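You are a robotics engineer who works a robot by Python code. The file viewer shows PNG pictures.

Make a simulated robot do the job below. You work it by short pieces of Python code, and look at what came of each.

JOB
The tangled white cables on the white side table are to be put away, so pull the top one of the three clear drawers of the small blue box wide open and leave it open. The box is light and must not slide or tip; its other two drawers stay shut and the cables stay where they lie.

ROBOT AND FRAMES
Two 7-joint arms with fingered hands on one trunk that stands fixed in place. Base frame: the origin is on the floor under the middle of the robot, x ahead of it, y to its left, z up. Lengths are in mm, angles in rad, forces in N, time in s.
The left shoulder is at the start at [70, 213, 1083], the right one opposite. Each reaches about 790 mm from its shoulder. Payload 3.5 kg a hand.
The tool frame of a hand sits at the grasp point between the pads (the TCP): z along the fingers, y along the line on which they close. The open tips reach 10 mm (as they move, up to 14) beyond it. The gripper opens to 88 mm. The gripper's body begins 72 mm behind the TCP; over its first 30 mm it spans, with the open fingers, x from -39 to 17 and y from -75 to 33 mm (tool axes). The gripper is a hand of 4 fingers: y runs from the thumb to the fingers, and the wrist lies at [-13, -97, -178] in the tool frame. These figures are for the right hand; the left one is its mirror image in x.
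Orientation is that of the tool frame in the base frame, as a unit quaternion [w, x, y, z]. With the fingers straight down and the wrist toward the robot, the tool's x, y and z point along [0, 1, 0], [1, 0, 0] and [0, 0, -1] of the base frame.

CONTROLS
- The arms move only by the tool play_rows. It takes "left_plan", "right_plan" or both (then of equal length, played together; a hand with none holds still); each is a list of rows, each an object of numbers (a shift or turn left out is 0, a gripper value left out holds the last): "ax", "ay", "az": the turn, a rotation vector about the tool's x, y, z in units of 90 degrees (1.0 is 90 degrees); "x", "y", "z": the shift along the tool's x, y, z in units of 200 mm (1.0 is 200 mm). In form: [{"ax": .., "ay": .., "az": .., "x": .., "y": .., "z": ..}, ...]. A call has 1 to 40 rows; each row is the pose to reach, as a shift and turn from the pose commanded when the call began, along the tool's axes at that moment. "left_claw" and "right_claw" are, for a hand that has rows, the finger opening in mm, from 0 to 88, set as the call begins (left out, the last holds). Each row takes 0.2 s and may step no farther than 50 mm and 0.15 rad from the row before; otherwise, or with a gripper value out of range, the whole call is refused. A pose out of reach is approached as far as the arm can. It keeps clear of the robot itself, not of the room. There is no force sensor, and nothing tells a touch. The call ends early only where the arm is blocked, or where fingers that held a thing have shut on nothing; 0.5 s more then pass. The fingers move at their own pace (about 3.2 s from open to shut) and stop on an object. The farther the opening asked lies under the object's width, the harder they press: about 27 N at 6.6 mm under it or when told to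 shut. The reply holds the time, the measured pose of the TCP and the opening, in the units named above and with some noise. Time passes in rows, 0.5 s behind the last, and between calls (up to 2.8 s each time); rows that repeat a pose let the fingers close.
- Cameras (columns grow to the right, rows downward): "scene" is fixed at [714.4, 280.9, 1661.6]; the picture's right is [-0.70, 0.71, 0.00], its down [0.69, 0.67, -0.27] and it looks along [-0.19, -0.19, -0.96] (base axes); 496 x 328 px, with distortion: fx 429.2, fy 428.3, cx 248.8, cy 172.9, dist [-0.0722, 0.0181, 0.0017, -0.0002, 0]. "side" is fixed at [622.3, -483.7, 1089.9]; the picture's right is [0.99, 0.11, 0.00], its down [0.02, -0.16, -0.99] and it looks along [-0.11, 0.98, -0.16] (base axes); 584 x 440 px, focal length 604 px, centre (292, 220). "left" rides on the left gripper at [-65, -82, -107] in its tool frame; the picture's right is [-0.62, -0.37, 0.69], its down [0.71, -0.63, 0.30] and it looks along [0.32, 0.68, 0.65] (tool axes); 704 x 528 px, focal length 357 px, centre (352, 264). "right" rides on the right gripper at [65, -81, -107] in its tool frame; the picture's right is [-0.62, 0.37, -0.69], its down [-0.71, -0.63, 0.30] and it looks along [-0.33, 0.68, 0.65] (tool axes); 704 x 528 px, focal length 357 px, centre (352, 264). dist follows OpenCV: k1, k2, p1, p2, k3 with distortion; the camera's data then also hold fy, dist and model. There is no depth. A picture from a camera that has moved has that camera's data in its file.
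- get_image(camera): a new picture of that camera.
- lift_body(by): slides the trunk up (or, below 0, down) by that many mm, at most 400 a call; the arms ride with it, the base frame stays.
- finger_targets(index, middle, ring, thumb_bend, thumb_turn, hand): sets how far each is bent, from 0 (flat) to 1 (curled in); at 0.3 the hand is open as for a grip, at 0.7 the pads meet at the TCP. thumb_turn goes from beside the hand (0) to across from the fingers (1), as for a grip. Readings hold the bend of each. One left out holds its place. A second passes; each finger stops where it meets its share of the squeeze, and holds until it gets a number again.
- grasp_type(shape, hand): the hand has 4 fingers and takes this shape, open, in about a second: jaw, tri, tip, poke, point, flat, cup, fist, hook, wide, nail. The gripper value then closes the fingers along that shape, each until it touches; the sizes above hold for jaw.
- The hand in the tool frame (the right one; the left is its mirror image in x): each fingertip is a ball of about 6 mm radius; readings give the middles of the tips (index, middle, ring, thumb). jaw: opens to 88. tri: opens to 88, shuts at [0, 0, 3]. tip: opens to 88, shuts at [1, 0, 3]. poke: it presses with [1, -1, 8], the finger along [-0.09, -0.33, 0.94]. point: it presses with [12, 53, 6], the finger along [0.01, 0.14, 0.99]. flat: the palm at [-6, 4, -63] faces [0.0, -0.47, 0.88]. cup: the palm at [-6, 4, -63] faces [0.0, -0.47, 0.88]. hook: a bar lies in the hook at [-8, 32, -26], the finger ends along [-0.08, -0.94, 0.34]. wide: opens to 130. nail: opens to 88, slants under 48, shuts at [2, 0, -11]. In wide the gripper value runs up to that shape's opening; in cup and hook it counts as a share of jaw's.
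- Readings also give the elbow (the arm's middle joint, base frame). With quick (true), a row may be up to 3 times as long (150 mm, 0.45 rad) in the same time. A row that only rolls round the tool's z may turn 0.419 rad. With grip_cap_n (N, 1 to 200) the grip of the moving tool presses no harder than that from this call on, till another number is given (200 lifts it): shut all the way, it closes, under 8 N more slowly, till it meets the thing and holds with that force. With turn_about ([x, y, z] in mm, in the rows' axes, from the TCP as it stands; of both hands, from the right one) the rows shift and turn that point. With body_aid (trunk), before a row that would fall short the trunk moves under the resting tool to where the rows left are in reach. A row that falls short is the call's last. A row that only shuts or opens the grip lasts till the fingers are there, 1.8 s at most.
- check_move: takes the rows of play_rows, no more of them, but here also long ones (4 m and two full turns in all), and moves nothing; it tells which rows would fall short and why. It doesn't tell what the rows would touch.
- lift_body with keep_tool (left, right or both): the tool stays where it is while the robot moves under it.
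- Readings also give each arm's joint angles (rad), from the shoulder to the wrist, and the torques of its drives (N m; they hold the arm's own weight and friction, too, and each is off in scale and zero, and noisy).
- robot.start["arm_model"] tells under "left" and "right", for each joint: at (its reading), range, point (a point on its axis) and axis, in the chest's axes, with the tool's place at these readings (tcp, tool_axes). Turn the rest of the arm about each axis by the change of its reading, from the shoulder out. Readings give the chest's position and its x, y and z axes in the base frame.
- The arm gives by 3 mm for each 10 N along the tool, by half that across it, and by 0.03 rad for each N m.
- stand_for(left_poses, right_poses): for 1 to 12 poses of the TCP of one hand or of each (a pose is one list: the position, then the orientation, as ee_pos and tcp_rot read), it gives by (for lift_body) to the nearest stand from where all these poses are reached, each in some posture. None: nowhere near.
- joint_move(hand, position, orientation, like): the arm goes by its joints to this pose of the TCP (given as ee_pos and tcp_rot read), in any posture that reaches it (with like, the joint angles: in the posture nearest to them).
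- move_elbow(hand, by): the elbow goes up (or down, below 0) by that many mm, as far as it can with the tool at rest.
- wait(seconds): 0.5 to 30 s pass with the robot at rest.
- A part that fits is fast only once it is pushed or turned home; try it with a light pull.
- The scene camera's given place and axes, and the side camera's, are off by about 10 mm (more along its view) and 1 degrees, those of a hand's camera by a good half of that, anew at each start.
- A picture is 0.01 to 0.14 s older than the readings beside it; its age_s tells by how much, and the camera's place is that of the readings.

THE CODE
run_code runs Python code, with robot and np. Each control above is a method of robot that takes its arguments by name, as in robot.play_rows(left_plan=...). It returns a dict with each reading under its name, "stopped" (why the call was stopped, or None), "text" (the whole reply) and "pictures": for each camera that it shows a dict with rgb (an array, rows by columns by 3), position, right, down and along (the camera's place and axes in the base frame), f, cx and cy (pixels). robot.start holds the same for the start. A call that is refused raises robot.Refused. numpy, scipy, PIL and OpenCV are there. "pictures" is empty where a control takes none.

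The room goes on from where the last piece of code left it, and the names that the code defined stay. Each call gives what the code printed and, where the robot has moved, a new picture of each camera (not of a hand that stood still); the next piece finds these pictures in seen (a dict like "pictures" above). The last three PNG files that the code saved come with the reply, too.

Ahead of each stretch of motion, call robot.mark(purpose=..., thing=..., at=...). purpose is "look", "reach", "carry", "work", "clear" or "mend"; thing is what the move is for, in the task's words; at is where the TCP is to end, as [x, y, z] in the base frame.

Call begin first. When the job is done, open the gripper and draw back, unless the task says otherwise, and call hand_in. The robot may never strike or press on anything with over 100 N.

Request:
begin()

```text
The code runs in /workdir/runs/start0.
clock: 0.0
left_ee_pos: [389.7, 402.5, 1071.2]
left_tcp_rot: [0.0, 0.707, 0.707, -0.001]
left_grip_width: 87.6
left_shape: jaw
left_bend: [0.3, 0.3, 0.3, 0.3, 0.97]
left_fingertips: [[-4.8, 48.6, 1.7], [9.0, 50.3, 3.5], [23.4, 49.9, 0.6], [0.6, -49.6, 0.4]]
left_joint angles: [2.826, -0.136, -1.199, 2.059, -1.04, -0.403, -0.347]
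left_joint torques: [5.33, -3.15, -1.16, -4.76, -0.29, 0.32, -0.08]
left_elbow: [173.0, 201.9, 1359.6]
right_ee_pos: [546.2, 30.7, 1059.6]
right_tcp_rot: [0.0, 0.708, 0.707, -0.001]
right_grip_width: 87.5
right_shape: jaw
right_bend: [0.3, 0.3, 0.3, 0.3, 0.97]
right_fingertips: [[4.8, 48.4, 2.2], [-8.6, 49.7, 2.3], [-23.4, 49.5, -0.2], [-0.2, -49.4, 0.9]]
right_joint angles: [2.51, -0.089, 0.955, 1.407, 0.976, -0.387, -0.049]
right_joint torques: [11.78, 4.27, 1.87, -4.36, 0.03, 0.22, 0.03]
right_elbow: [255.7, -160.1, 1308.7]
trunk travel left (down, up): [-646.0, 194.0]
chest position: [1.8, 1.9, 1082.7]
chest axes: [[1.0, -0.0002, -0.0026], [0.0002, 1.0, -0.0012], [0.0026, 0.0012, 1.0]]
at 0 s; pictures: scene, right, left, side
```

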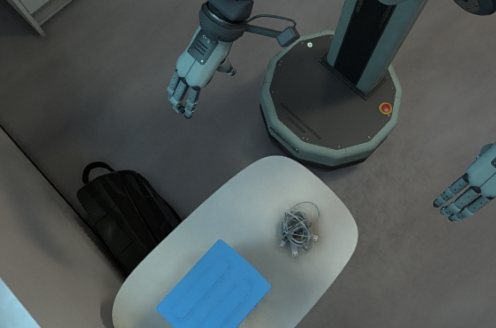

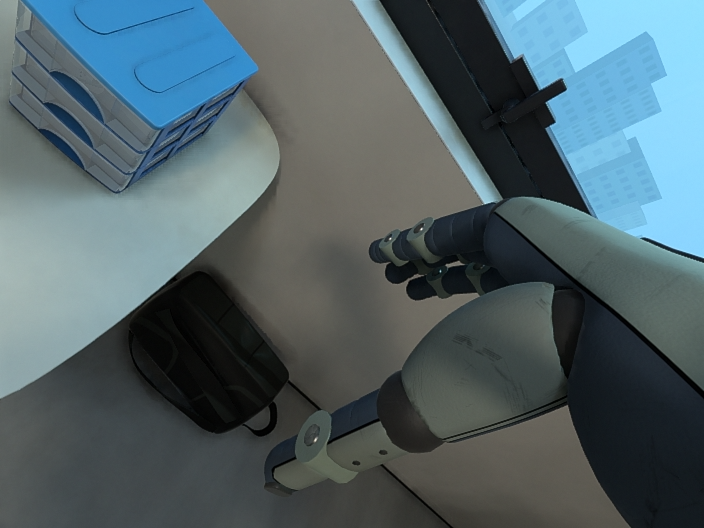

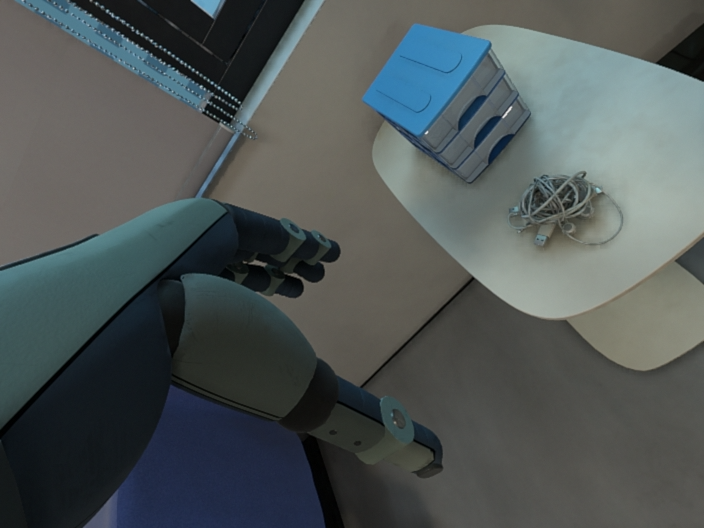

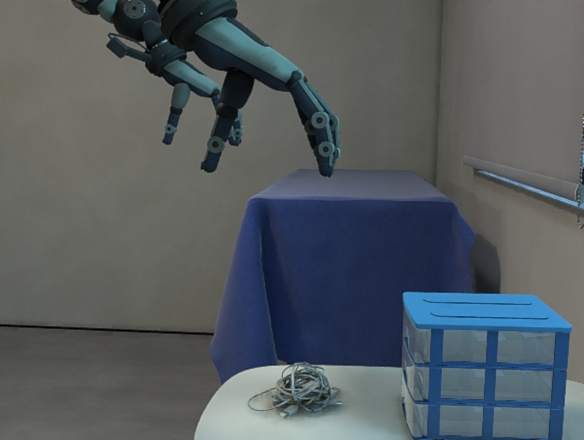

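```python
from PIL import Image
import cv2, json
S=robot.start
print(S.keys())
P=S['pictures']
for k,v in P.items():
    print(k,{a:(np.round(b,4).tolist() if a!='rgb' and not isinstance(b,str) else (b if a!='rgb' else b.shape)) for a,b in v.items()})
print(S['arm_model'])
def crop(p,box,sc,name):
    im=Image.fromarray(np.asarray(p['rgb']).astype(np.uint8)).crop(box)
    im=im.resize((int(im.width*sc),int(im.height*sc)),Image.BICUBIC); im.save(name)
crop(P['right'],(0,0,280,210),4,'a.png')
crop(P['left'],(350,10,560,200),5,'b.png')
crop(P['side'],(390,280,584,440),5,'c.png')
```

```text
dict_keys(['stopped', 'text', 'clock', 'left_ee_pos', 'left_tcp_rot', 'left_grip_width', 'left_shape', 'left_bend', 'left_fingertips', 'left_joint angles', 'left_joint torques', 'left_elbow', 'right_ee_pos', 'right_tcp_rot', 'right_grip_width', 'right_shape', 'right_bend', 'right_fingertips', 'right_joint angles', 'right_joint torques', 'right_elbow', 'trunk travel left (down, up)', 'chest position', 'chest axes', 'pictures', 'arm_model'])
scene {'position': [714.4, 280.9, 1661.6], 'right': [-0.6994, 0.7147, 0.0], 'down': [0.6887, 0.674, -0.2674], 'along': [-0.1911, -0.187, -0.9636], 'f': 429.2, 'cx': 248.8, 'cy': 172.9, 'fy': 428.3, 'dist': [-0.0722, 0.0181, 0.0017, -0.0002, 0.0], 'model': 'radial', 'age_s': 0.032, 'rgb': (328, 496, 3)}
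right {'position': [465.9, 93.9, 1167.3], 'right': [0.3681, -0.619, 0.6938], 'down': [-0.6306, -0.7145, -0.303], 'along': [0.6833, -0.3259, -0.6535], 'f': 357.1, 'cx': 352.0, 'cy': 264.0, 'age_s': 0.034, 'rgb': (528, 704, 3)}
left {'position': [307.6, 337.1, 1180.8], 'right': [-0.3699, -0.6211, -0.691], 'down': [-0.6308, 0.7138, -0.304], 'along': [0.6821, 0.3235, -0.6558], 'f': 357.1, 'cx': 352.0, 'cy': 264.0, 'age_s': 0.022, 'rgb': (528, 704, 3)}
side {'position': [622.3, -483.7, 1089.9], 'right': [0.994, 0.1097, 0.0], 'down': [0.0172, -0.1562, -0.9876], 'along': [-0.1084, 0.9816, -0.1572], 'f': 604.4, 'cx': 292.0, 'cy': 220.0, 'age_s': 0.078, 'rgb': (440, 584, 3)}
{'left': {'at': [2.82482, -0.13666, -1.19817, 2.05931, -1.04039, -0.40317, -0.34732], 'range': [[-1.15192, 2.96706], [-0.40143, 2.56563], [-2.56563, 2.56563], [0.03491, 2.51327], [-1.46608, 1.46608], [-2.00713, 2.00713], [-3.00197, 3.00197]], 'point': [[67.2, 144.2, 0.5], [67.2, 211.6, 0.6], [94.3, 199.5, 84.0], [168.6, 197.8, 278.8], [225.3, 401.7, 206.8], [286.7, 411.4, 170.1], [320.0, 411.4, 126.3]], 'axis': [[0.0, -1.0, -0.0012], [-0.9511, -0.0004, 0.3089], [-0.3061, 0.1372, -0.9421], [-0.8705, 0.3603, 0.3353], [0.4511, 0.3119, 0.8362], [0.2707, -0.9406, 0.2048], [-0.6052, -0.0008, 0.7961]], 'slides': [False, False, False, False, False, False, False], 'tcp': [384.4, 399.0, -7.4], 'tool_axes': [[0.0003, 1.0, 0.0013], [1.0, -0.0003, 0.0043], [0.0043, 0.0013, -1.0]]}, 'right': {'at': [2.51031, -0.08849, 0.95435, 1.40604, 0.97494, -0.38659, -0.04957], 'range': [[-1.15192, 2.96706], [-0.40143, 2.56563], [-2.56563, 2.56563], [0.03491, 2.51327], [-1.46608, 1.46608], [-2.00713, 2.00713], [-3.00197, 3.00197]], 'point': [[67.2, -146.6, 0.2], [67.2, -214.1, 0.1], [119.0, -206.4, 71.4], [252.3, -164.8, 226.4], [381.2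, 14.8, 193.7], [443.5, 13.5, 156.8], [476.7, 13.5, 113.1]], 'axis': [[0.0, -1.0, -0.0012], [0.8088, 0.0007, -0.5881], [0.5858, 0.0874, 0.8057], [-0.69, 0.5753, 0.4392], [-0.5081, 0.0471, -0.86], [-0.0394, -0.9987, -0.0315], [0.6052, 0.0012, -0.796]], 'slides': [False, False, False, False, False, False, False], 'tcp': [541.1, 26.3, -20.6], 'tool_axes': [[-0.0001, 1.0, 0.0015], [1.0, 0.0001, 0.0043], [0.0043, 0.0015, -1.0]]}}
at 0 s; pictures: a.png, b.png, c.png
```

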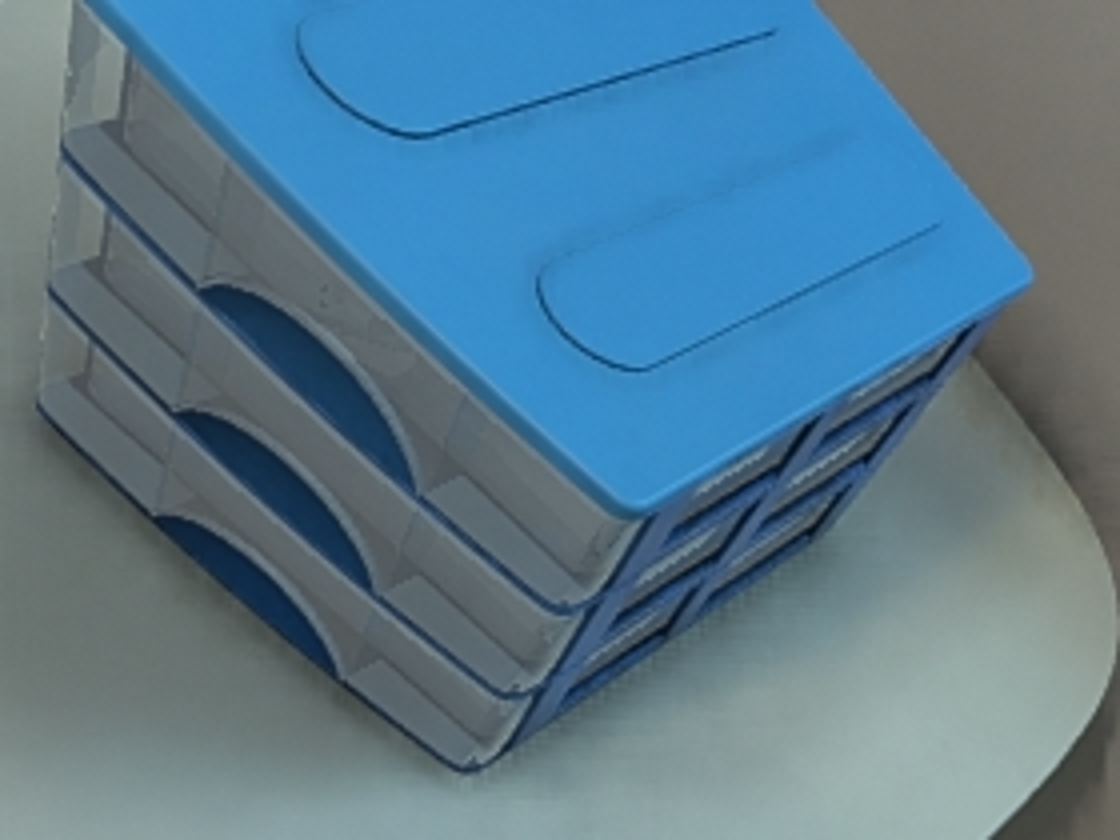

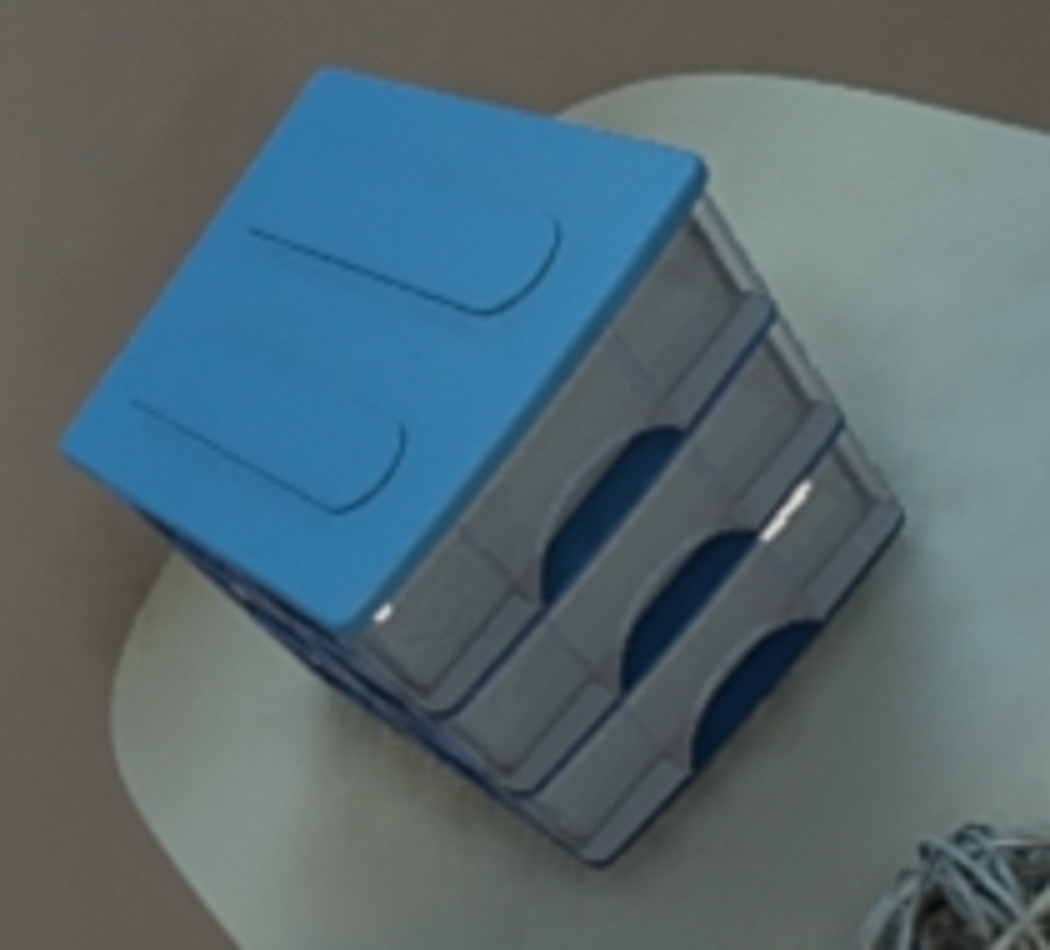

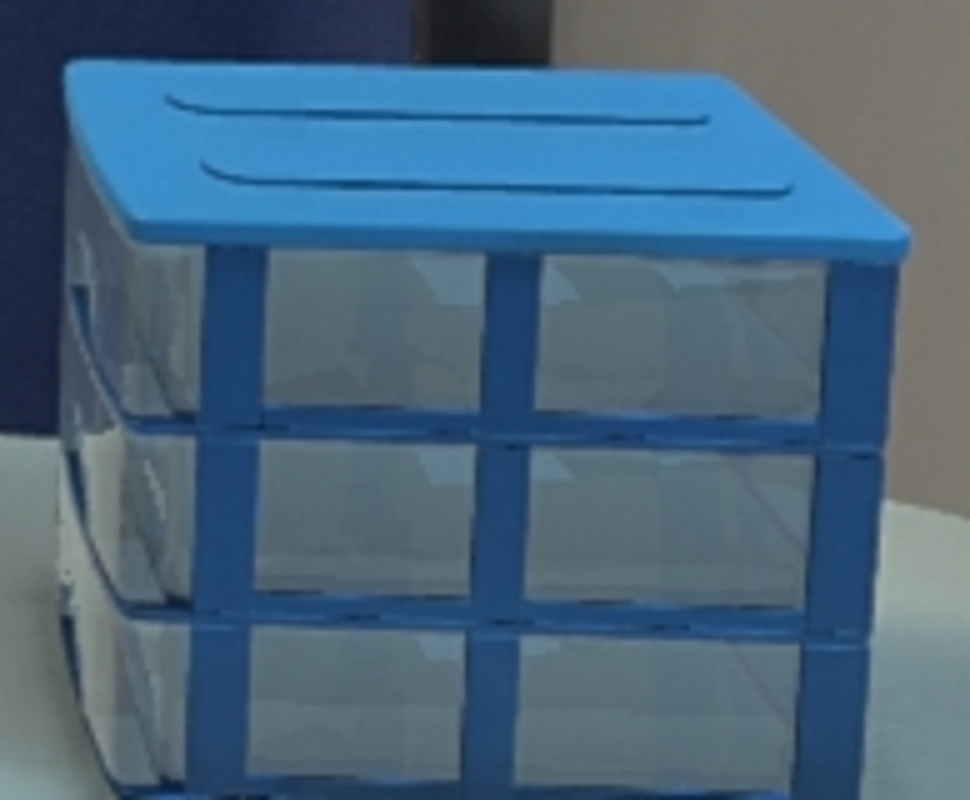

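```python
def ray(p,u,v):
    if 'dist' in p:
        K=np.array([[p['f'],0,p['cx']],[0,p['fy'],p['cy']],[0,0,1]])
        x,y=cv2.undistortPoints(np.array([[[u,v]]],float),K,np.array(p['dist']))[0,0]
    else: x,y=(u-p['cx'])/p['f'],(v-p['cy'])/p['f']
    d=np.array(p['along'])+x*np.array(p['right'])+y*np.array(p['down'])
    return np.array(p['position'],float),d/np.linalg.norm(d)
def proj(p,X):
    d=np.array(X,float)-np.array(p['position'])
    z=d@np.array(p['along']);x=d@np.array(p['right'])/z;y=d@np.array(p['down'])/z
    if 'dist' in p:
        k1,k2,p1,p2,k3=p['dist'];r=x*x+y*y;s=1+k1*r+k2*r*r
        x,y=x*s+2*p1*x*y+p2*(r+2*x*x),y*s+p1*(r+2*y*y)+2*p2*x*y
    return np.stack([p['cx']+p['f']*x,p['cy']+p.get('fy',p['f'])*y],-1)
def tri(obs):
    A=np.zeros((3,3));b=np.zeros(3);R=[]
    for p,uv in obs:
        o,d=ray(p,*uv);M=np.eye(3)-np.outer(d,d);A+=M;b+=M@o;R.append((o,M))
    X=np.linalg.solve(A,b)
    return X.round(1),[round(float(np.linalg.norm(M@(X-o))),1) for o,M in R]
r=lambda u,v:(P['right'],(u/4,v/4))
l=lambda u,v:(P['left'],(350+u/5,10+v/5))
s=lambda u,v:(P['side'],(390+u/5,280+v/5))
c=lambda u,v:(P['scene'],(u,v))
O={'FR':[r(625,503),l(705,160),s(135,222),c(220,239)],
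'BR':[r(1033,270),l(322,68),s(908,237),c(157,308)],
'FL':[l(340,622),s(68,62),c(271,287)],
'BL':[l(60,447),s(718,75)],
'n1R':[r(418,495),l(683,432)],'n1L':[r(200,287),l(545,605)],
'n2R':[r(372,592),l(757,535)],'n2L':[r(178,410),l(622,692)],
'n3R':[r(342,680),l(822,625)],'n3L':[r(157,516),l(693,770)],
}
for k,o in O.items(): print(k,tri(o))
crop(P['scene'],(140,190,340,328),5,'a.png')
crop(P['right'],(20,40,140,160),8,'b.png')
crop(P['left'],(440,70,530,170),10,'c.png')
```

```text
FR (array([691.1, 182.9, 873.6]), [6.4, 5.1, 6.9, 7.7])
BR (array([857.5, 190.1, 875.9]), [8.9, 6.9, 8.8, 10.0])
FL (array([684.8, 308.6, 872.4]), [8.0, 4.4, 5.7])
BL (array([857.9, 323.5, 869.6]), [4.6, 4.6])
n1R (array([694.6, 223.7, 823.8]), [0.0, 0.0])
n1L (array([689.2, 276.8, 827.4]), [1.1, 1.1])
n2R (array([693.8, 224.2, 778.7]), [0.2, 0.2])
n2L (array([690.5, 276.9, 781.6]), [0.9, 0.9])
n3R (array([695.8, 223.6, 730.5]), [0.0, 0.0])
n3L (array([690.9, 276.6, 735.6]), [0.7, 0.7])
at 0 s; pictures: a.png, b.png, c.png
```

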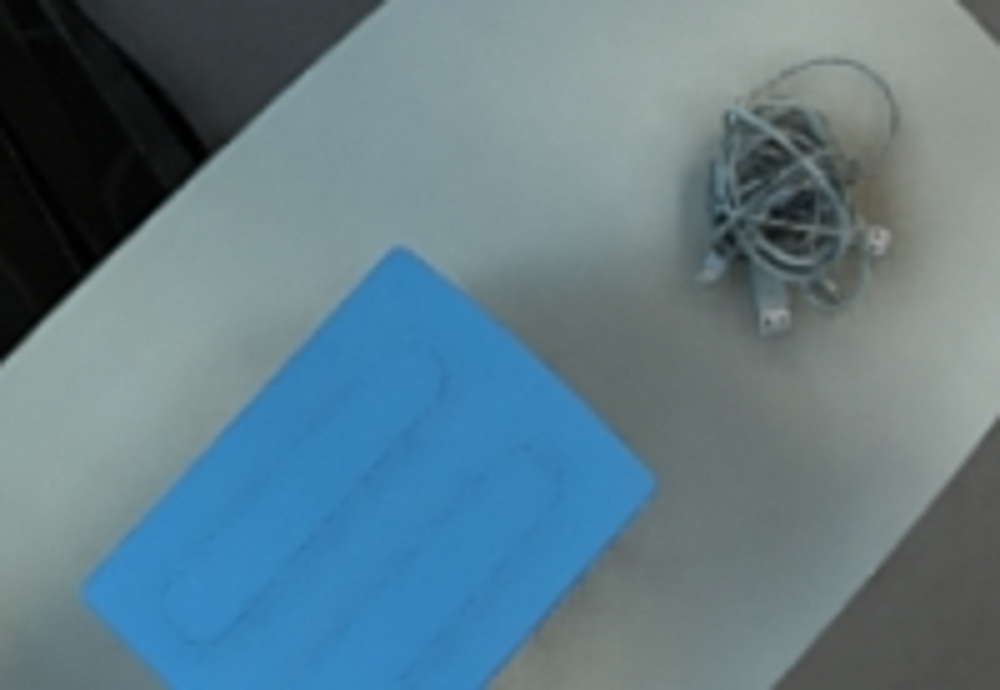

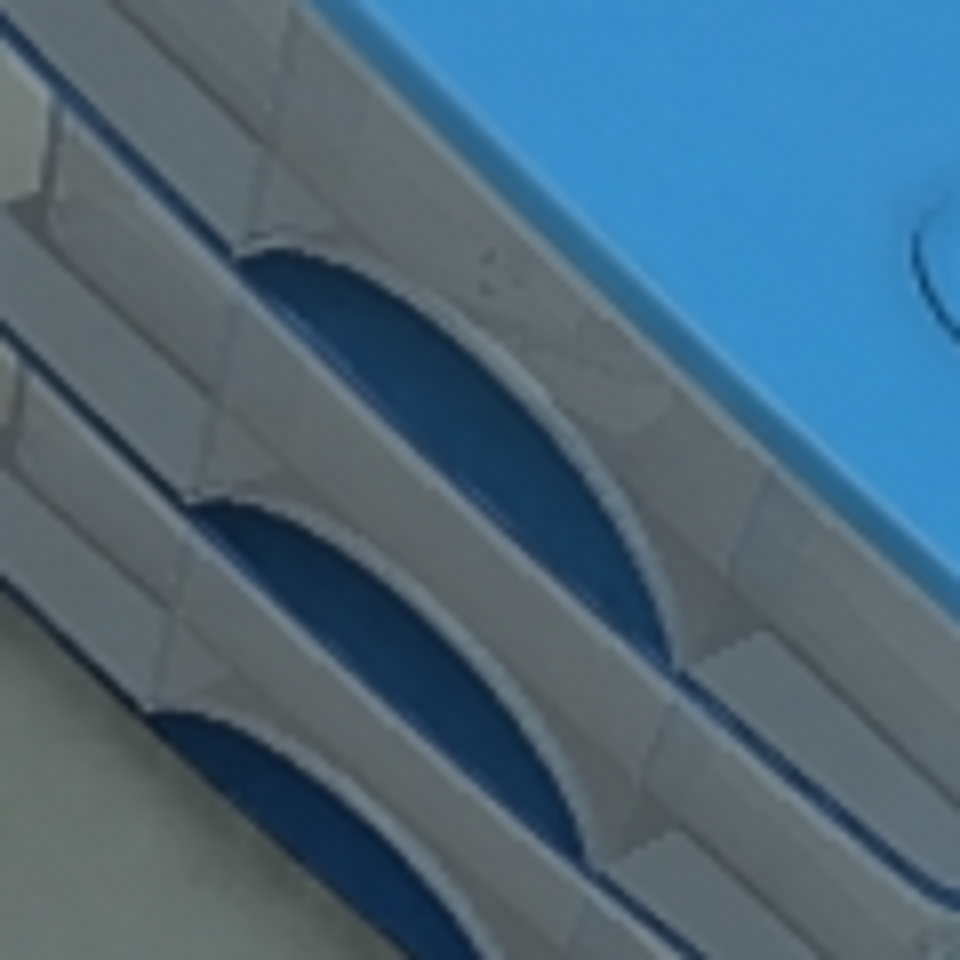

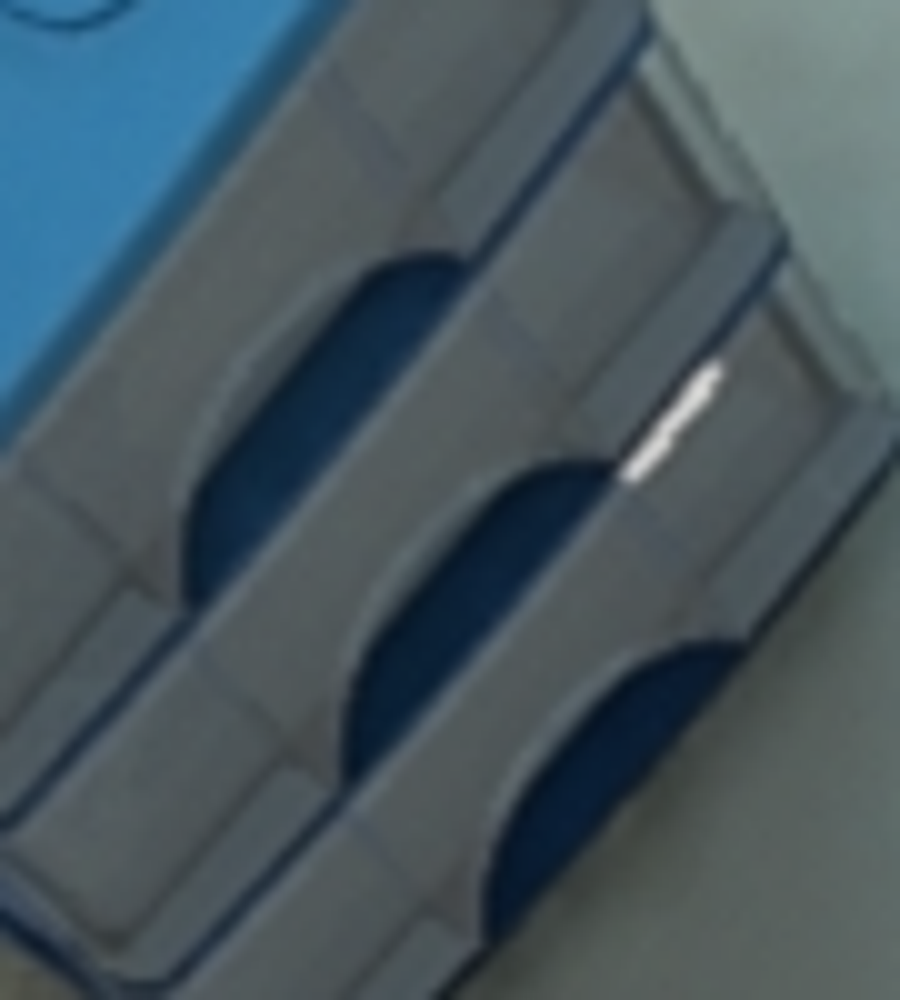

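```python
def avg(cam,n=6):
    ps=[robot.get_image(camera=cam)['pictures'][cam] for i in range(n)]
    p=dict(ps[-1]); p['rgb']=np.mean([np.asarray(q['rgb'],float) for q in ps],0)
    for k in ['position','right','down','along']: p[k]=np.mean([q[k] for q in ps],0)
    return p
A0={k:avg(k) for k in ['scene','side','left','right']}
def crop(p,box,sc,name,gain=1.0,gam=1.0,pts=None):
    a=np.clip(255*(np.asarray(p['rgb'],float)*gain/255)**gam,0,255).astype(np.uint8)
    im=Image.fromarray(a).crop(box)
    im=im.resize((int(im.width*sc),int(im.height*sc)),Image.BICUBIC)
    a=np.array(im)
    if pts is not None:
        for u,v in pts:
            cv2.circle(a,(int((u-box[0])*sc),int((v-box[1])*sc)),2,(255,60,0),-1)
    Image.fromarray(a).save(name)
from scipy.spatial.transform import Rotation as Rot
def q2R(q): return Rot.from_quat([q[1],q[2],q[3],q[0]]).as_matrix()
def R2q(R):
    q=Rot.from_matrix(R).as_quat(); return [float(q[3]),float(q[0]),float(q[1]),float(q[2])]
def tips(S,h): return np.array(S[h+'_ee_pos'])+np.array(S[h+'_fingertips'])@q2R(S[h+'_tcp_rot']).T
T=np.vstack([tips(S,'left'),tips(S,'right')])
print(proj(A0['side'],T),proj(A0['scene'],T),proj(A0['left'],T[:4]),proj(A0['right'],T[4:]))
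crop(A0['side'],(140,10,360,190),5,'a.png',1.3,0.7,proj(A0['side'],T))
crop(A0['left'],(200,180,460,490),3.5,'b.png',1.3,0.7,proj(A0['left'],T[:4]))
crop(A0['side'],(395,300,455,440),8,'c.png',1.3,0.8)
print(robot.get_image(camera='side')['text'])
```

```text
[[233.34604163 137.92654025]
 [236.37820241 138.94933982]
 [237.99531579 136.7975758 ]
 [169.50715364 136.71560292]
 [326.34486664 162.33500352]
 [327.01316813 163.44949888]
 [325.80784154 161.50324403]
 [213.07728593 160.23791366]] [[443.21219083 205.96869789]
 [449.47453555 213.70060351]
 [458.47299894 220.15329704]
 [486.04218453 161.29384354]
 [188.56319201 116.28556466]
 [181.95931695 111.21941527]
 [175.23682    104.268883  ]
 [231.74193703  72.70897257]] [[334.25914572 253.51889538]
 [319.8692597  271.56668253]
 [300.12670554 289.51100174]
 [422.88259479 449.41654961]] [[366.51203663 251.90140923]
 [382.98315994 269.29933548]
 [403.13871082 288.18553527]
 [273.64956098 449.87644337]]
taken
at 0 s; pictures: a.png, b.png, c.png
```

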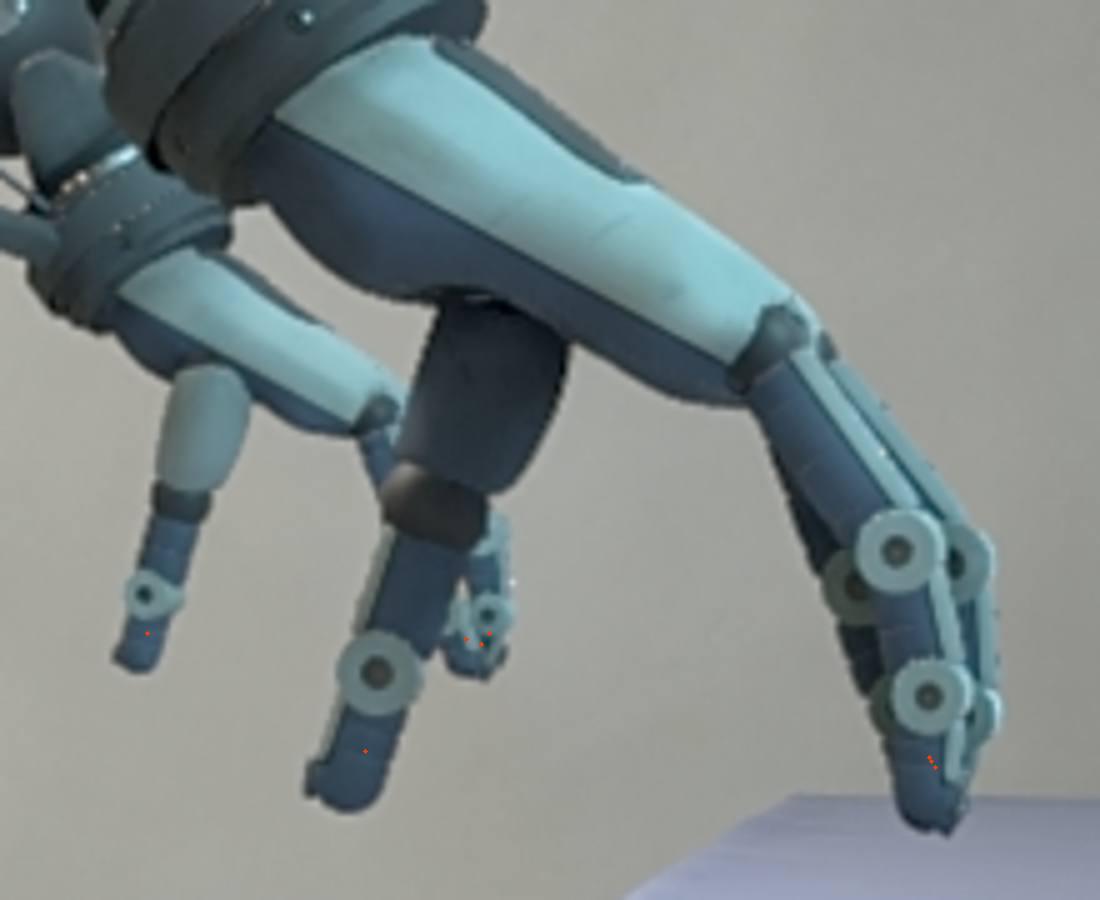

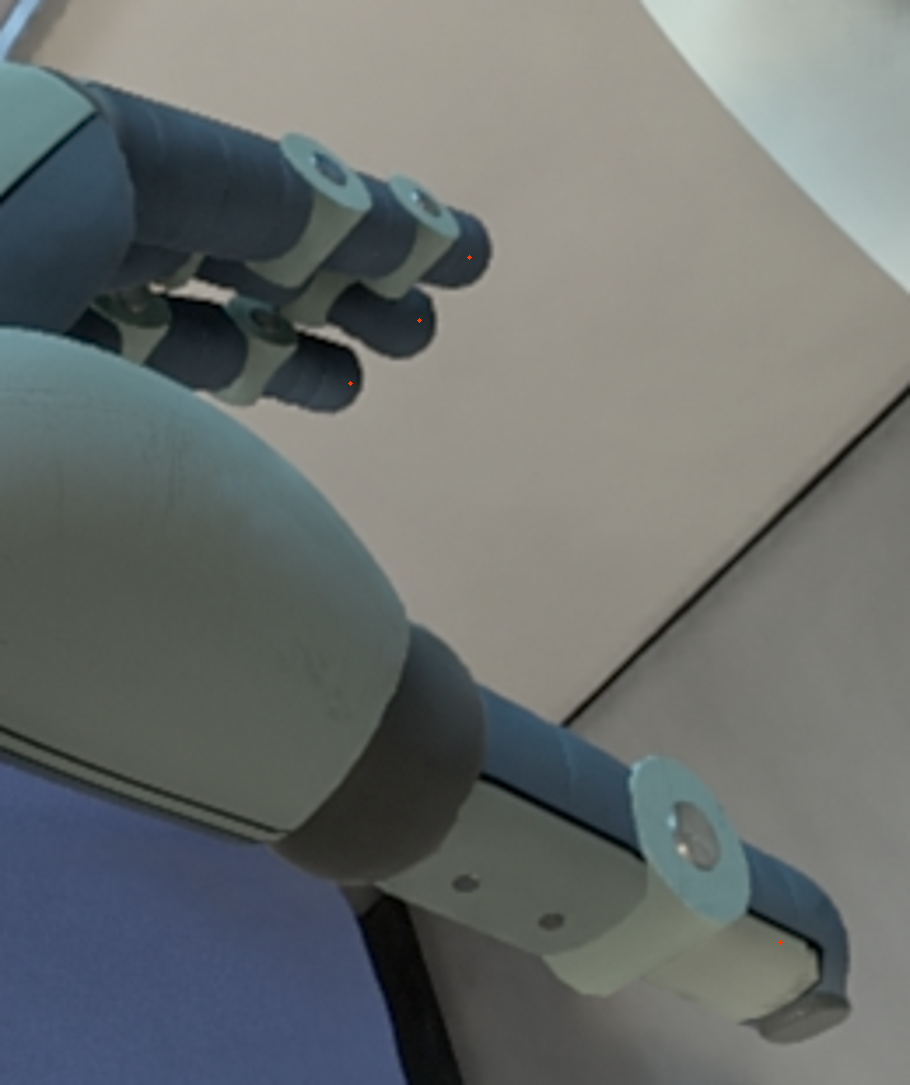

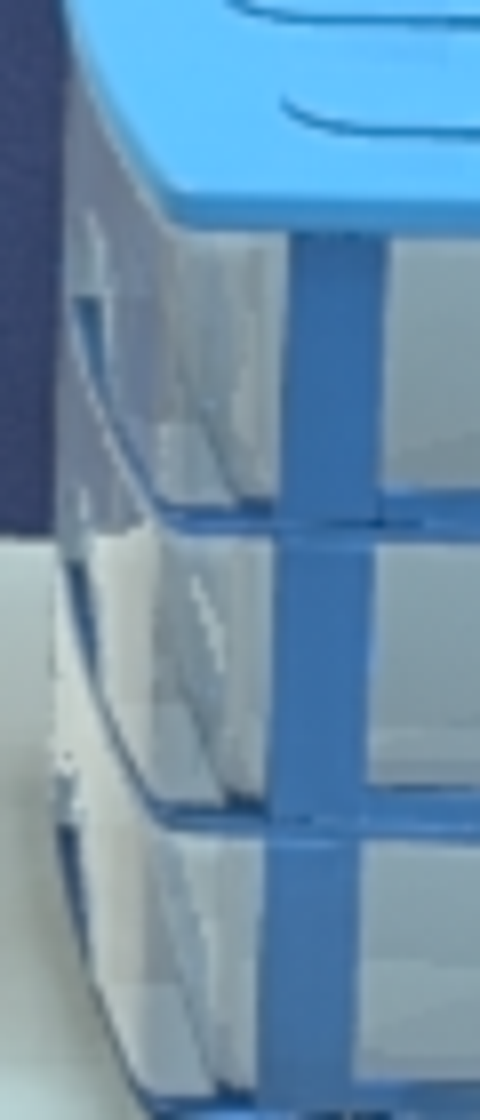

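```python
crop(A0['right'],(240,180,520,510),3,'a.png',1.3,0.7,proj(A0['right'],T[4:]))
crop(A0['scene'],(150,40,260,130),8,'b.png',1.3,0.7,proj(A0['scene'],T))
crop(A0['scene'],(420,140,496,230),8,'c.png',1.3,0.7,proj(A0['scene'],T))
```

```text
at 0 s; pictures: a.png, b.png, c.png
```

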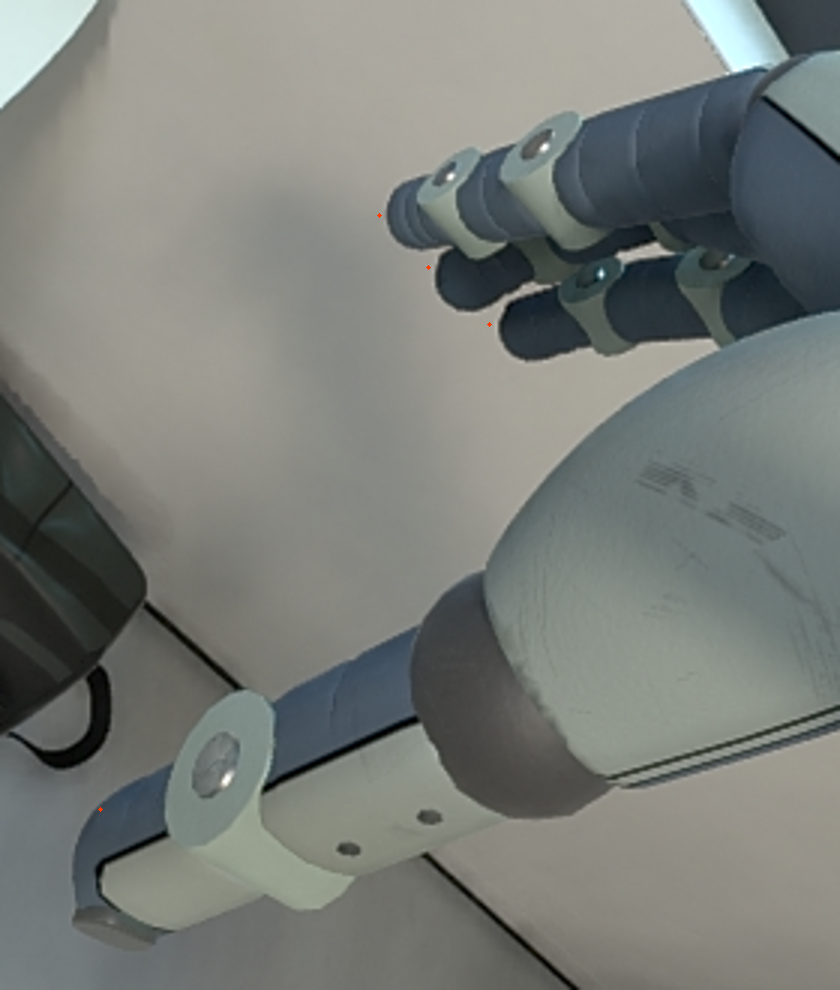

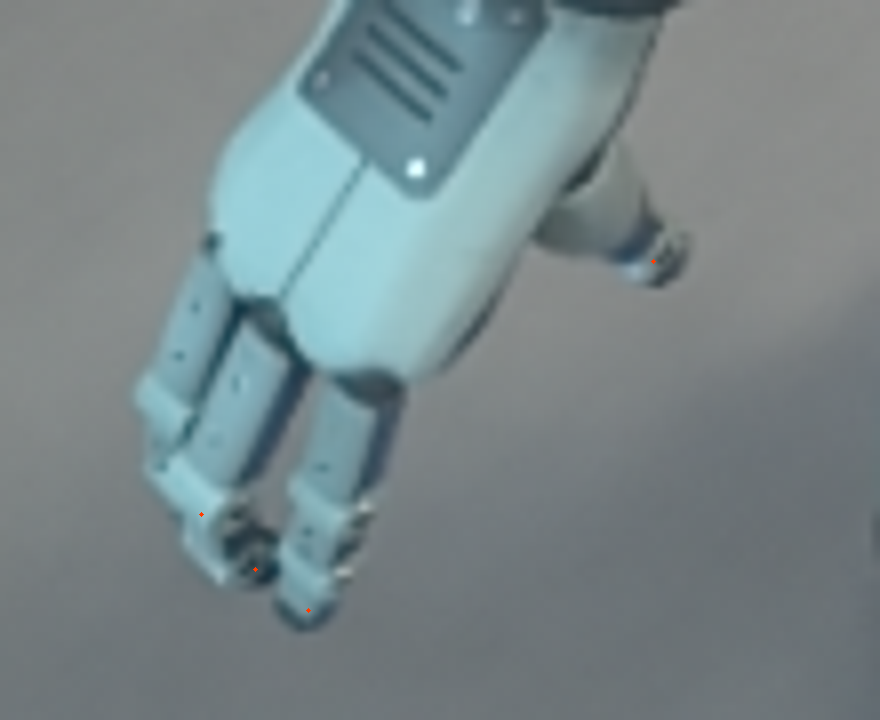

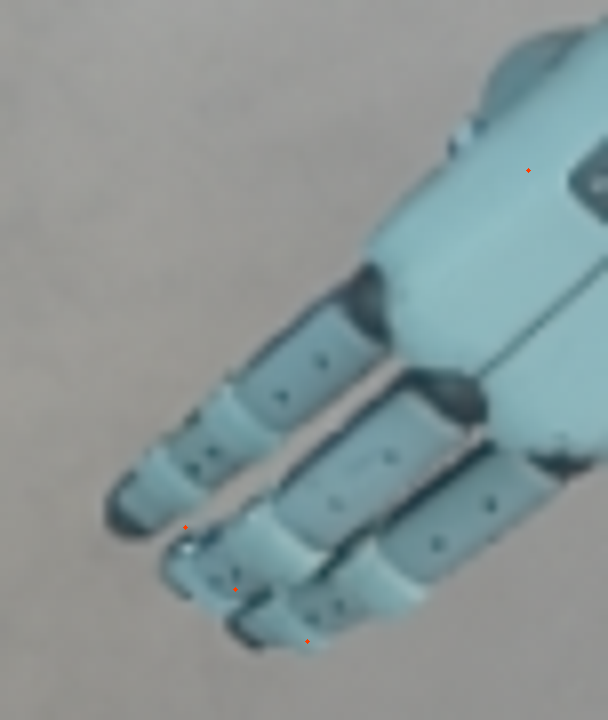

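```python
from scipy.optimize import least_squares
def adj(p,d):
    # d: rotation (cam axes, rad) and shift (cam axes, mm)
    R=np.array([p['right'],p['down'],p['along']],float).T
    U,_,V=np.linalg.svd(R);R=U@V
    q=dict(p);q['position']=np.array(p['position'])+R@d[3:]
    R2=R@Rot.from_rotvec(d[:3]).as_matrix()
    q['right'],q['down'],q['along']=R2.T
    return q
cams=['scene','side','left','right']
known=[]
def cc(o,sc,u,v): return (o[0]+u/sc,o[1]+v/sc)
for i,uv,sg in [(0,(451,248),1),(1,(398,320),1),(2,(325,375),1),(3,(785,955),3)]: known.append(('left',A0['left'],T[i],cc((200,180),3.5,*uv),sg))
for i,uv,sg in [(4,(421,213),1),(5,(468,279),1),(6,(531,328),1),(7,(135,868),3)]: known.append(('right',A0['right'],T[i],cc((240,180),3,*uv),sg))
for i,uv,sg in [(7,(350,778),1),(3,(139,652),1),(6,(928,797),1.5)]: known.append(('side',A0['side'],T[i],cc((140,10),5,*uv),sg))
for i,uv,sg in [(4,(305,603),1),(5,(250,558),1),(7,(660,258),2)]: known.append(('scene',A0['scene'],T[i],cc((150,40),8,*uv),sg))
for i,uv,sg in [(0,(135,508),1),(1,(190,565),1),(2,(255,620),1)]: known.append(('scene',A0['scene'],T[i],cc((420,140),8,*uv),sg))
name={id(P[k]):k for k in cams}
obs=[(name[id(p)],A0[name[id(p)]],k,uv,1.0 if k[0] in 'FB' else 0.5) for k,o in O.items() for p,uv in o]
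# box frame: origin middle between top notch ends; x into box
def model(b):
    x,y,z,yaw,W,xf,xb,zt,nw,pitch=b
    L={'FR':[xf,-W/2,zt],'FL':[xf,W/2,zt],'BR':[xb,-W/2,zt],'BL':[xb,W/2,zt]}
    for i in range(3):
        L[f'n{i+1}R']=[0,-nw/2,-i*pitch];L[f'n{i+1}L']=[0,nw/2,-i*pitch]
    R=Rot.from_euler('z',yaw).as_matrix()
    return {k:R@np.array(v)+[x,y,z] for k,v in L.items()}
def res(v):
    D={k:v[6*i:6*i+6] for i,k in enumerate(cams)};M=model(v[24:]);out=[]
    for k in cams:
        f=1 if k in('scene','side') else .6
        out+=list(D[k][:3]/(0.012*f))+list(D[k][3:]/(7*f))
    for k,p,X,uv,sg in known: out+=list((proj(adj(p,D[k]),X)-uv)/sg)
    for k,p,n,uv,sg in obs: out+=list((proj(adj(p,D[k]),M[n])-uv)/sg)
    return np.array(out)
v0=np.r_[np.zeros(24),692,250,826,0.06,130,2,170,46,53,46]
f=least_squares(res,v0,x_scale='jac')
np.set_printoptions(suppress=True,precision=3,linewidth=150)
D={k:f.x[6*i:6*i+6] for i,k in enumerate(cams)};B=f.x[24:]
print(D,B,np.sqrt(np.diag(np.linalg.inv(f.jac.T@f.jac)))[24:],f.fun.round(1),sep='\n')
RB=Rot.from_euler('z',B[3]).as_matrix();OB=B[:3]
def rect(p,org,eu,ev,ur,vr,sc,gain=1.3,gam=.8):
    us=np.arange(ur[0],ur[1],1/sc);vs=np.arange(vr[0],vr[1],1/sc)
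    U,V=np.meshgrid(us,vs);X=org+U[...,None]*eu+V[...,None]*ev
    uv=(proj(p,X)-0.5).astype(np.float32)
    a=cv2.remap(np.asarray(p['rgb'],np.float32),uv[...,0],uv[...,1],cv2.INTER_CUBIC)
    a=np.clip(255*(np.clip(a,0,255)*gain/255)**gam,0,255).astype(np.uint8)
    for u in range(int(np.ceil(ur[0]/10))*10,int(ur[1]),10):
        for v in range(int(np.ceil(vr[0]/10))*10,int(vr[1]),10):
            cv2.circle(a,(int((u-ur[0])*sc),int((v-vr[0])*sc)),3 if u==0 and v==0 else 1,(255,0,0),-1)
    return a
for k,n in [('right','a.png'),('left','b.png')]:
    Image.fromarray(rect(adj(A0[k],D[k]),OB,-RB[:,1],-RB[:,2],(-70,70),(-55,55),8)).save(n)
C={k:adj(A0[k],D[k]) for k in cams}
print('cable',tri([(C['scene'],(296,227)),(C['side'],(304,385)),(C['left'],(555,200))]))
print('cable top',tri([(C['scene'],(296,227)),(C['side'],(302,363))]))
```

```text
{'scene': array([ -0.007,  -0.002,  -0.001,   3.546,  -0.993, -13.423]), 'side': array([ 0.002, -0.001, -0.002,  1.484, -5.052,  9.755]), 'left': array([0.01 , 0.007, 0.002, 1.321, 2.678, 3.912]), 'right': array([-0.004, -0.01 , -0.005, -4.179, -1.193,  8.772])}
[685.947 247.482 826.326   0.044 126.666   0.977 167.852  49.136  52.567  44.713]
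[1.684 0.956 2.136 0.004 0.936 1.322 1.714 1.45  0.363 0.463]
[-0.6 -0.1 -0.1  0.5 -0.1 -1.9  0.2 -0.1 -0.2  0.2 -0.7  1.4  1.3  1.   0.3  0.3  0.6  0.9 -0.6 -1.4 -0.8 -1.  -0.3  2.1 -0.3  0.5  0.3 -1.4  1.
  1.4 -1.7 -0.5 -0.6  1.4  0.6 -2.3  0.5  1.3 -0.3 -0.8  0.4  0.6 -0.  -0.1 -0.3 -0.9  0.1 -0.3  0.6  0.3 -0.9 -0.   0.6 -0.2 -0.2  0.3  0.4 -0.3
 -0.1  0.5 -0.3 -0.8 -0.  -0.6 -0.4  0.4 -0.1  0.6  0.2  0.  -0.3  0.  -0.7  0.5  0.4  0.   0.3  0.3 -0.1 -0.7  0.  -0.7 -0.1  0.3 -0.8 -1.7  1.
 -0.7  0.7  1.  -0.9  0.5  1.6 -0.   0.3 -1.  -0.6  1.4 -0.2  1.2 -0.9 -1.6  0.  -0.8 -0.5  0.2 -0.6  1.6]
cable (array([554.4, 267.8, 759. ]), [1.4, 2.1, 1.0])
cable top (array([556. , 267.9, 788.9]), [2.3, 2.3])
at 0 s; pictures: a.png, b.png
```

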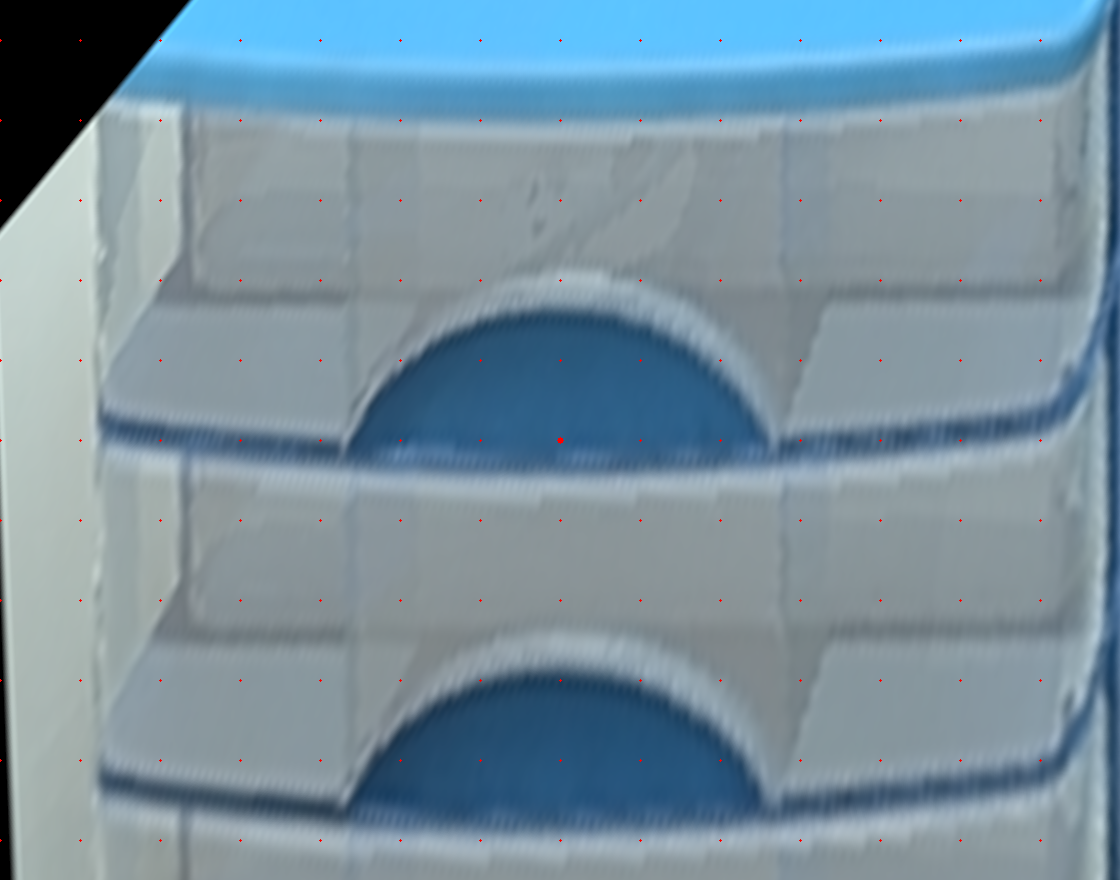

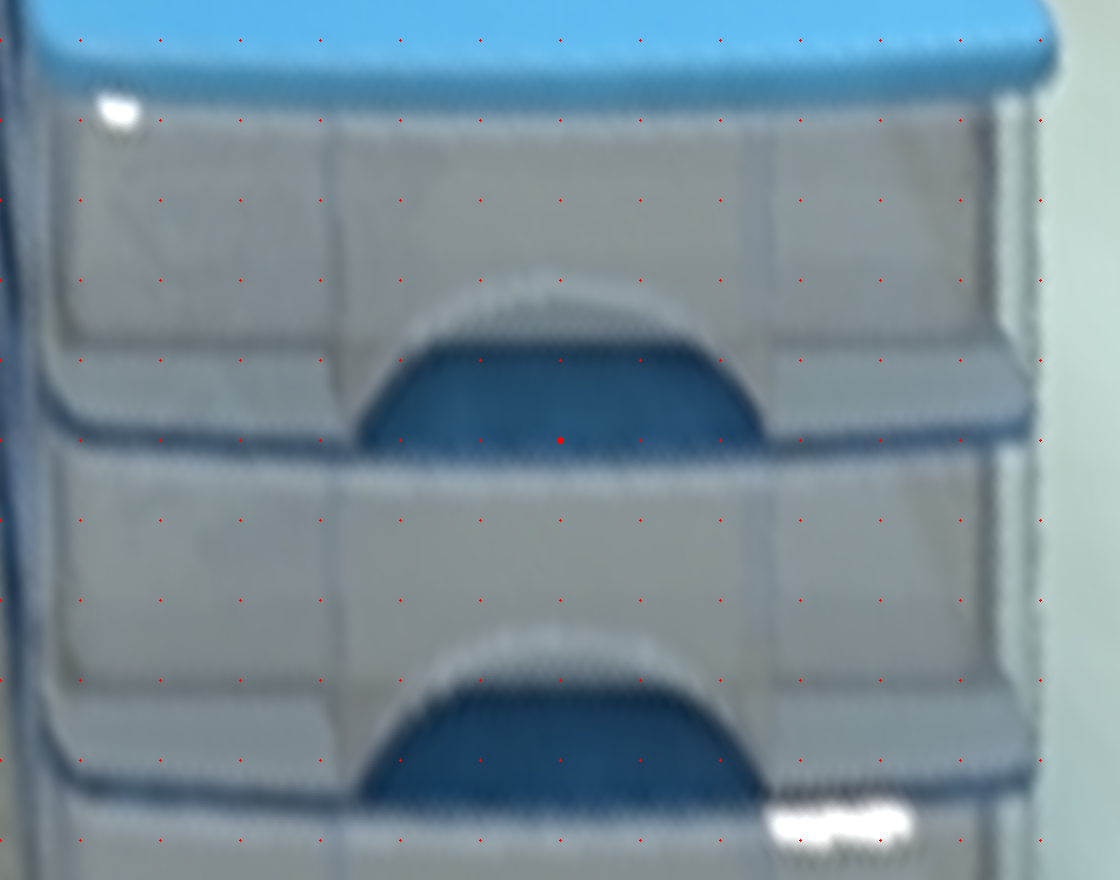

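```python
AM=S['arm_model']
def fk(h,q,chest,full=False):
    m=AM[h];R=np.eye(3);t=np.zeros(3);pts=[]
    for i in range(7):
        a=np.array(m['axis'][i]);p=np.array(m['point'][i])
        pts.append(R@p+t+chest)
        Ri=Rot.from_rotvec(a/np.linalg.norm(a)*(q[i]-m['at'][i])).as_matrix()
        t=t+R@(p-Ri@p);R=R@Ri
    U,_,V=np.linalg.svd(np.array(m['tool_axes']).T)
    out=(R@np.array(m['tcp'])+t+chest,R@U@V)
    return out+(np.array(pts),) if full else out
def ik(h,p,R,q0,chest,w=0.3):
    lo,hi=np.array(AM[h]['range']).T
    q0=np.clip(q0,lo+.021,hi-.021)
    def f(q):
        a,b=fk(h,q,chest);return np.r_[a-p,200*Rot.from_matrix(b@R.T).as_rotvec(),w*(q-q0)]
    s=least_squares(f,q0,bounds=(lo+.02,hi-.02),max_nfev=60)
    return s.x,np.linalg.norm(s.fun[:6])
ch=np.array(S['chest position'])
for h in ['left','right']:
    a,b,pts=fk(h,S[h+'_joint angles'],ch,True);print(h,a,np.linalg.norm(np.diff(pts,axis=0),axis=1),(pts[4:]-a)@b)
def Rhook(pitch,yaw=0,roll=0):
    # palm up: z forward, y down
    R0=np.array([[0,-1,0],[0,0,-1],[1,0,0]],float).T
    return Rot.from_euler('z',B[3]+np.radians(yaw)).as_matrix()@Rot.from_euler('x',np.radians(roll)).as_matrix()@Rot.from_euler('y',-np.radians(pitch)).as_matrix()@R0
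rng=np.random.default_rng(0)
lo,hi=np.array(AM['left']['range']).T
for dz in [0,-100]:
  for x in [692,560]:
    print('dz',dz,'x',x)
    for k in range(5):
        q0=np.array(S['left_joint angles']) if k<2 else rng.uniform(lo,hi)
        if k<2:q0[6]=[2.5,-2.5][k]
        q,e=ik('left',np.array([x,248,838]),Rhook(11),q0,ch+[0,0,dz])
        if e<3: print(k,q,fk('left',q,ch+[0,0,dz],True)[2][3])
print(robot.stand_for(left_poses=[[x,248,838]+R2q(Rhook(11)) for x in (692,620,540)])['text'])
def Rdown(yaw,pitch,roll=0):
    R0=np.array([[0,1,0],[1,0,0],[0,0,-1]],float).T
    return Rot.from_euler('z',np.radians(yaw)).as_matrix()@Rot.from_euler('x',np.radians(roll)).as_matrix()@Rot.from_euler('y',-np.radians(pitch)).as_matrix()@R0
for tip in [(720,210,882),(740,215,882),(760,225,882)]:
  for pitch in [0,20,40]:
    R=Rdown(33,pitch);p=np.array(tip)-R@[-9,50,2]
    print(tip,pitch,robot.stand_for(right_poses=[list(p)+R2q(R)])['text'],[round(ik('right',p,R,np.array(S['right_joint angles']),ch+[0,0,dz])[1],1) for dz in (0,-100)])
```

```text
left [ 386.085  401.356 1075.716] [ 67.4    88.523 208.496 223.549  72.187  55.021] [[   2.944 -158.175 -214.887]
 [  12.602  -96.94  -177.902]
 [  12.555  -63.828 -133.959]]
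right [ 542.41    28.307 1061.584] [ 67.5    88.466 208.625 223.474  72.42   54.881] [[ -11.176 -158.994 -214.977]
 [ -12.524  -96.838 -177.837]
 [ -12.593  -63.826 -133.995]]
dz 0 x 692
0 [1.91  0.154 0.131 1.51  0.033 0.71  2.982] [ 353.774  254.942 1154.425]
1 [ 1.811 -0.381 -0.5    1.51  -0.034  0.71  -2.528] [ 345.898  116.574 1125.812]
3 [0.58  0.541 2.519 1.51  0.053 0.799 0.855] [232.595 351.211 877.987]
4 [ 1.911 -0.074 -0.119  1.51   0.006  0.706 -2.982] [ 355.988  195.211 1155.25 ]
dz 0 x 560
0 [ 2.041  0.213  0.063  2.067 -0.091  1.132  2.871] [ 339.195  274.069 1189.117]
1 [ 2.003 -0.291 -0.192  2.066  0.152  1.126 -2.637] [ 338.675  134.092 1177.331]
2 [ 1.051  1.058  1.454  2.062 -0.318  1.028  1.38 ] [214.782 456.657 996.731]
3 [ 1.21   1.047  1.266  2.062 -0.323  1.037  1.469] [ 226.387  455.327 1015.325]
4 [ 0.193  0.761  2.546  2.065 -0.222  0.97   0.764] [136.19  405.565 867.715]
dz -100 x 692
0 [2.196 0.186 0.154 1.665 0.104 0.581 2.982] [ 320.988  263.79  1131.092]
1 [ 2.11  -0.381 -0.473  1.662 -0.207  0.602 -2.677] [ 321.114  115.839 1104.841]
2 [ 2.136 -0.324 -0.399  1.663 -0.175  0.594 -2.745] [ 322.067  130.077 1113.181]
dz -100 x 560
0 [2.399 0.264 0.118 2.232 0.131 0.944 2.982] [ 282.713  287.002 1175.112]
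1 [ 2.34  -0.381 -0.32   2.231 -0.248  0.952 -2.866] [ 286.727  112.001 1156.972]
2 [ 2.382 -0.213 -0.195  2.232 -0.147  0.945 -2.982] [ 288.502  156.626 1174.227]
3 [1.939 0.99  0.965 2.223 0.584 1.01  2.421] [ 244.134  447.201 1034.089]
by: 0.0
(720, 210, 882) 0 by: None [np.float64(44.3), np.float64(47.1)]
(720, 210, 882) 20 by: None [np.float64(0.1), np.float64(1.1)]
(720, 210, 882) 40 by: -100.0 [np.float64(0.0), np.float64(0.0)]
(740, 215, 882) 0 by: None [np.float64(57.3), np.float64(59.4)]
(740, 215, 882) 20 by: None [np.float64(14.0), np.float64(14.7)]
(740, 215, 882) 40 by: None [np.float64(0.0), np.float64(0.0)]
(760, 225, 882) 0 by: None [np.float64(73.3), np.float64(74.8)]
(760, 225, 882) 20 by: None [np.float64(32.6), np.float64(31.4)]
(760, 225, 882) 40 by: None [np.float64(19.2), np.float64(2.6)]
at 0 s; pictures: scene, side
```

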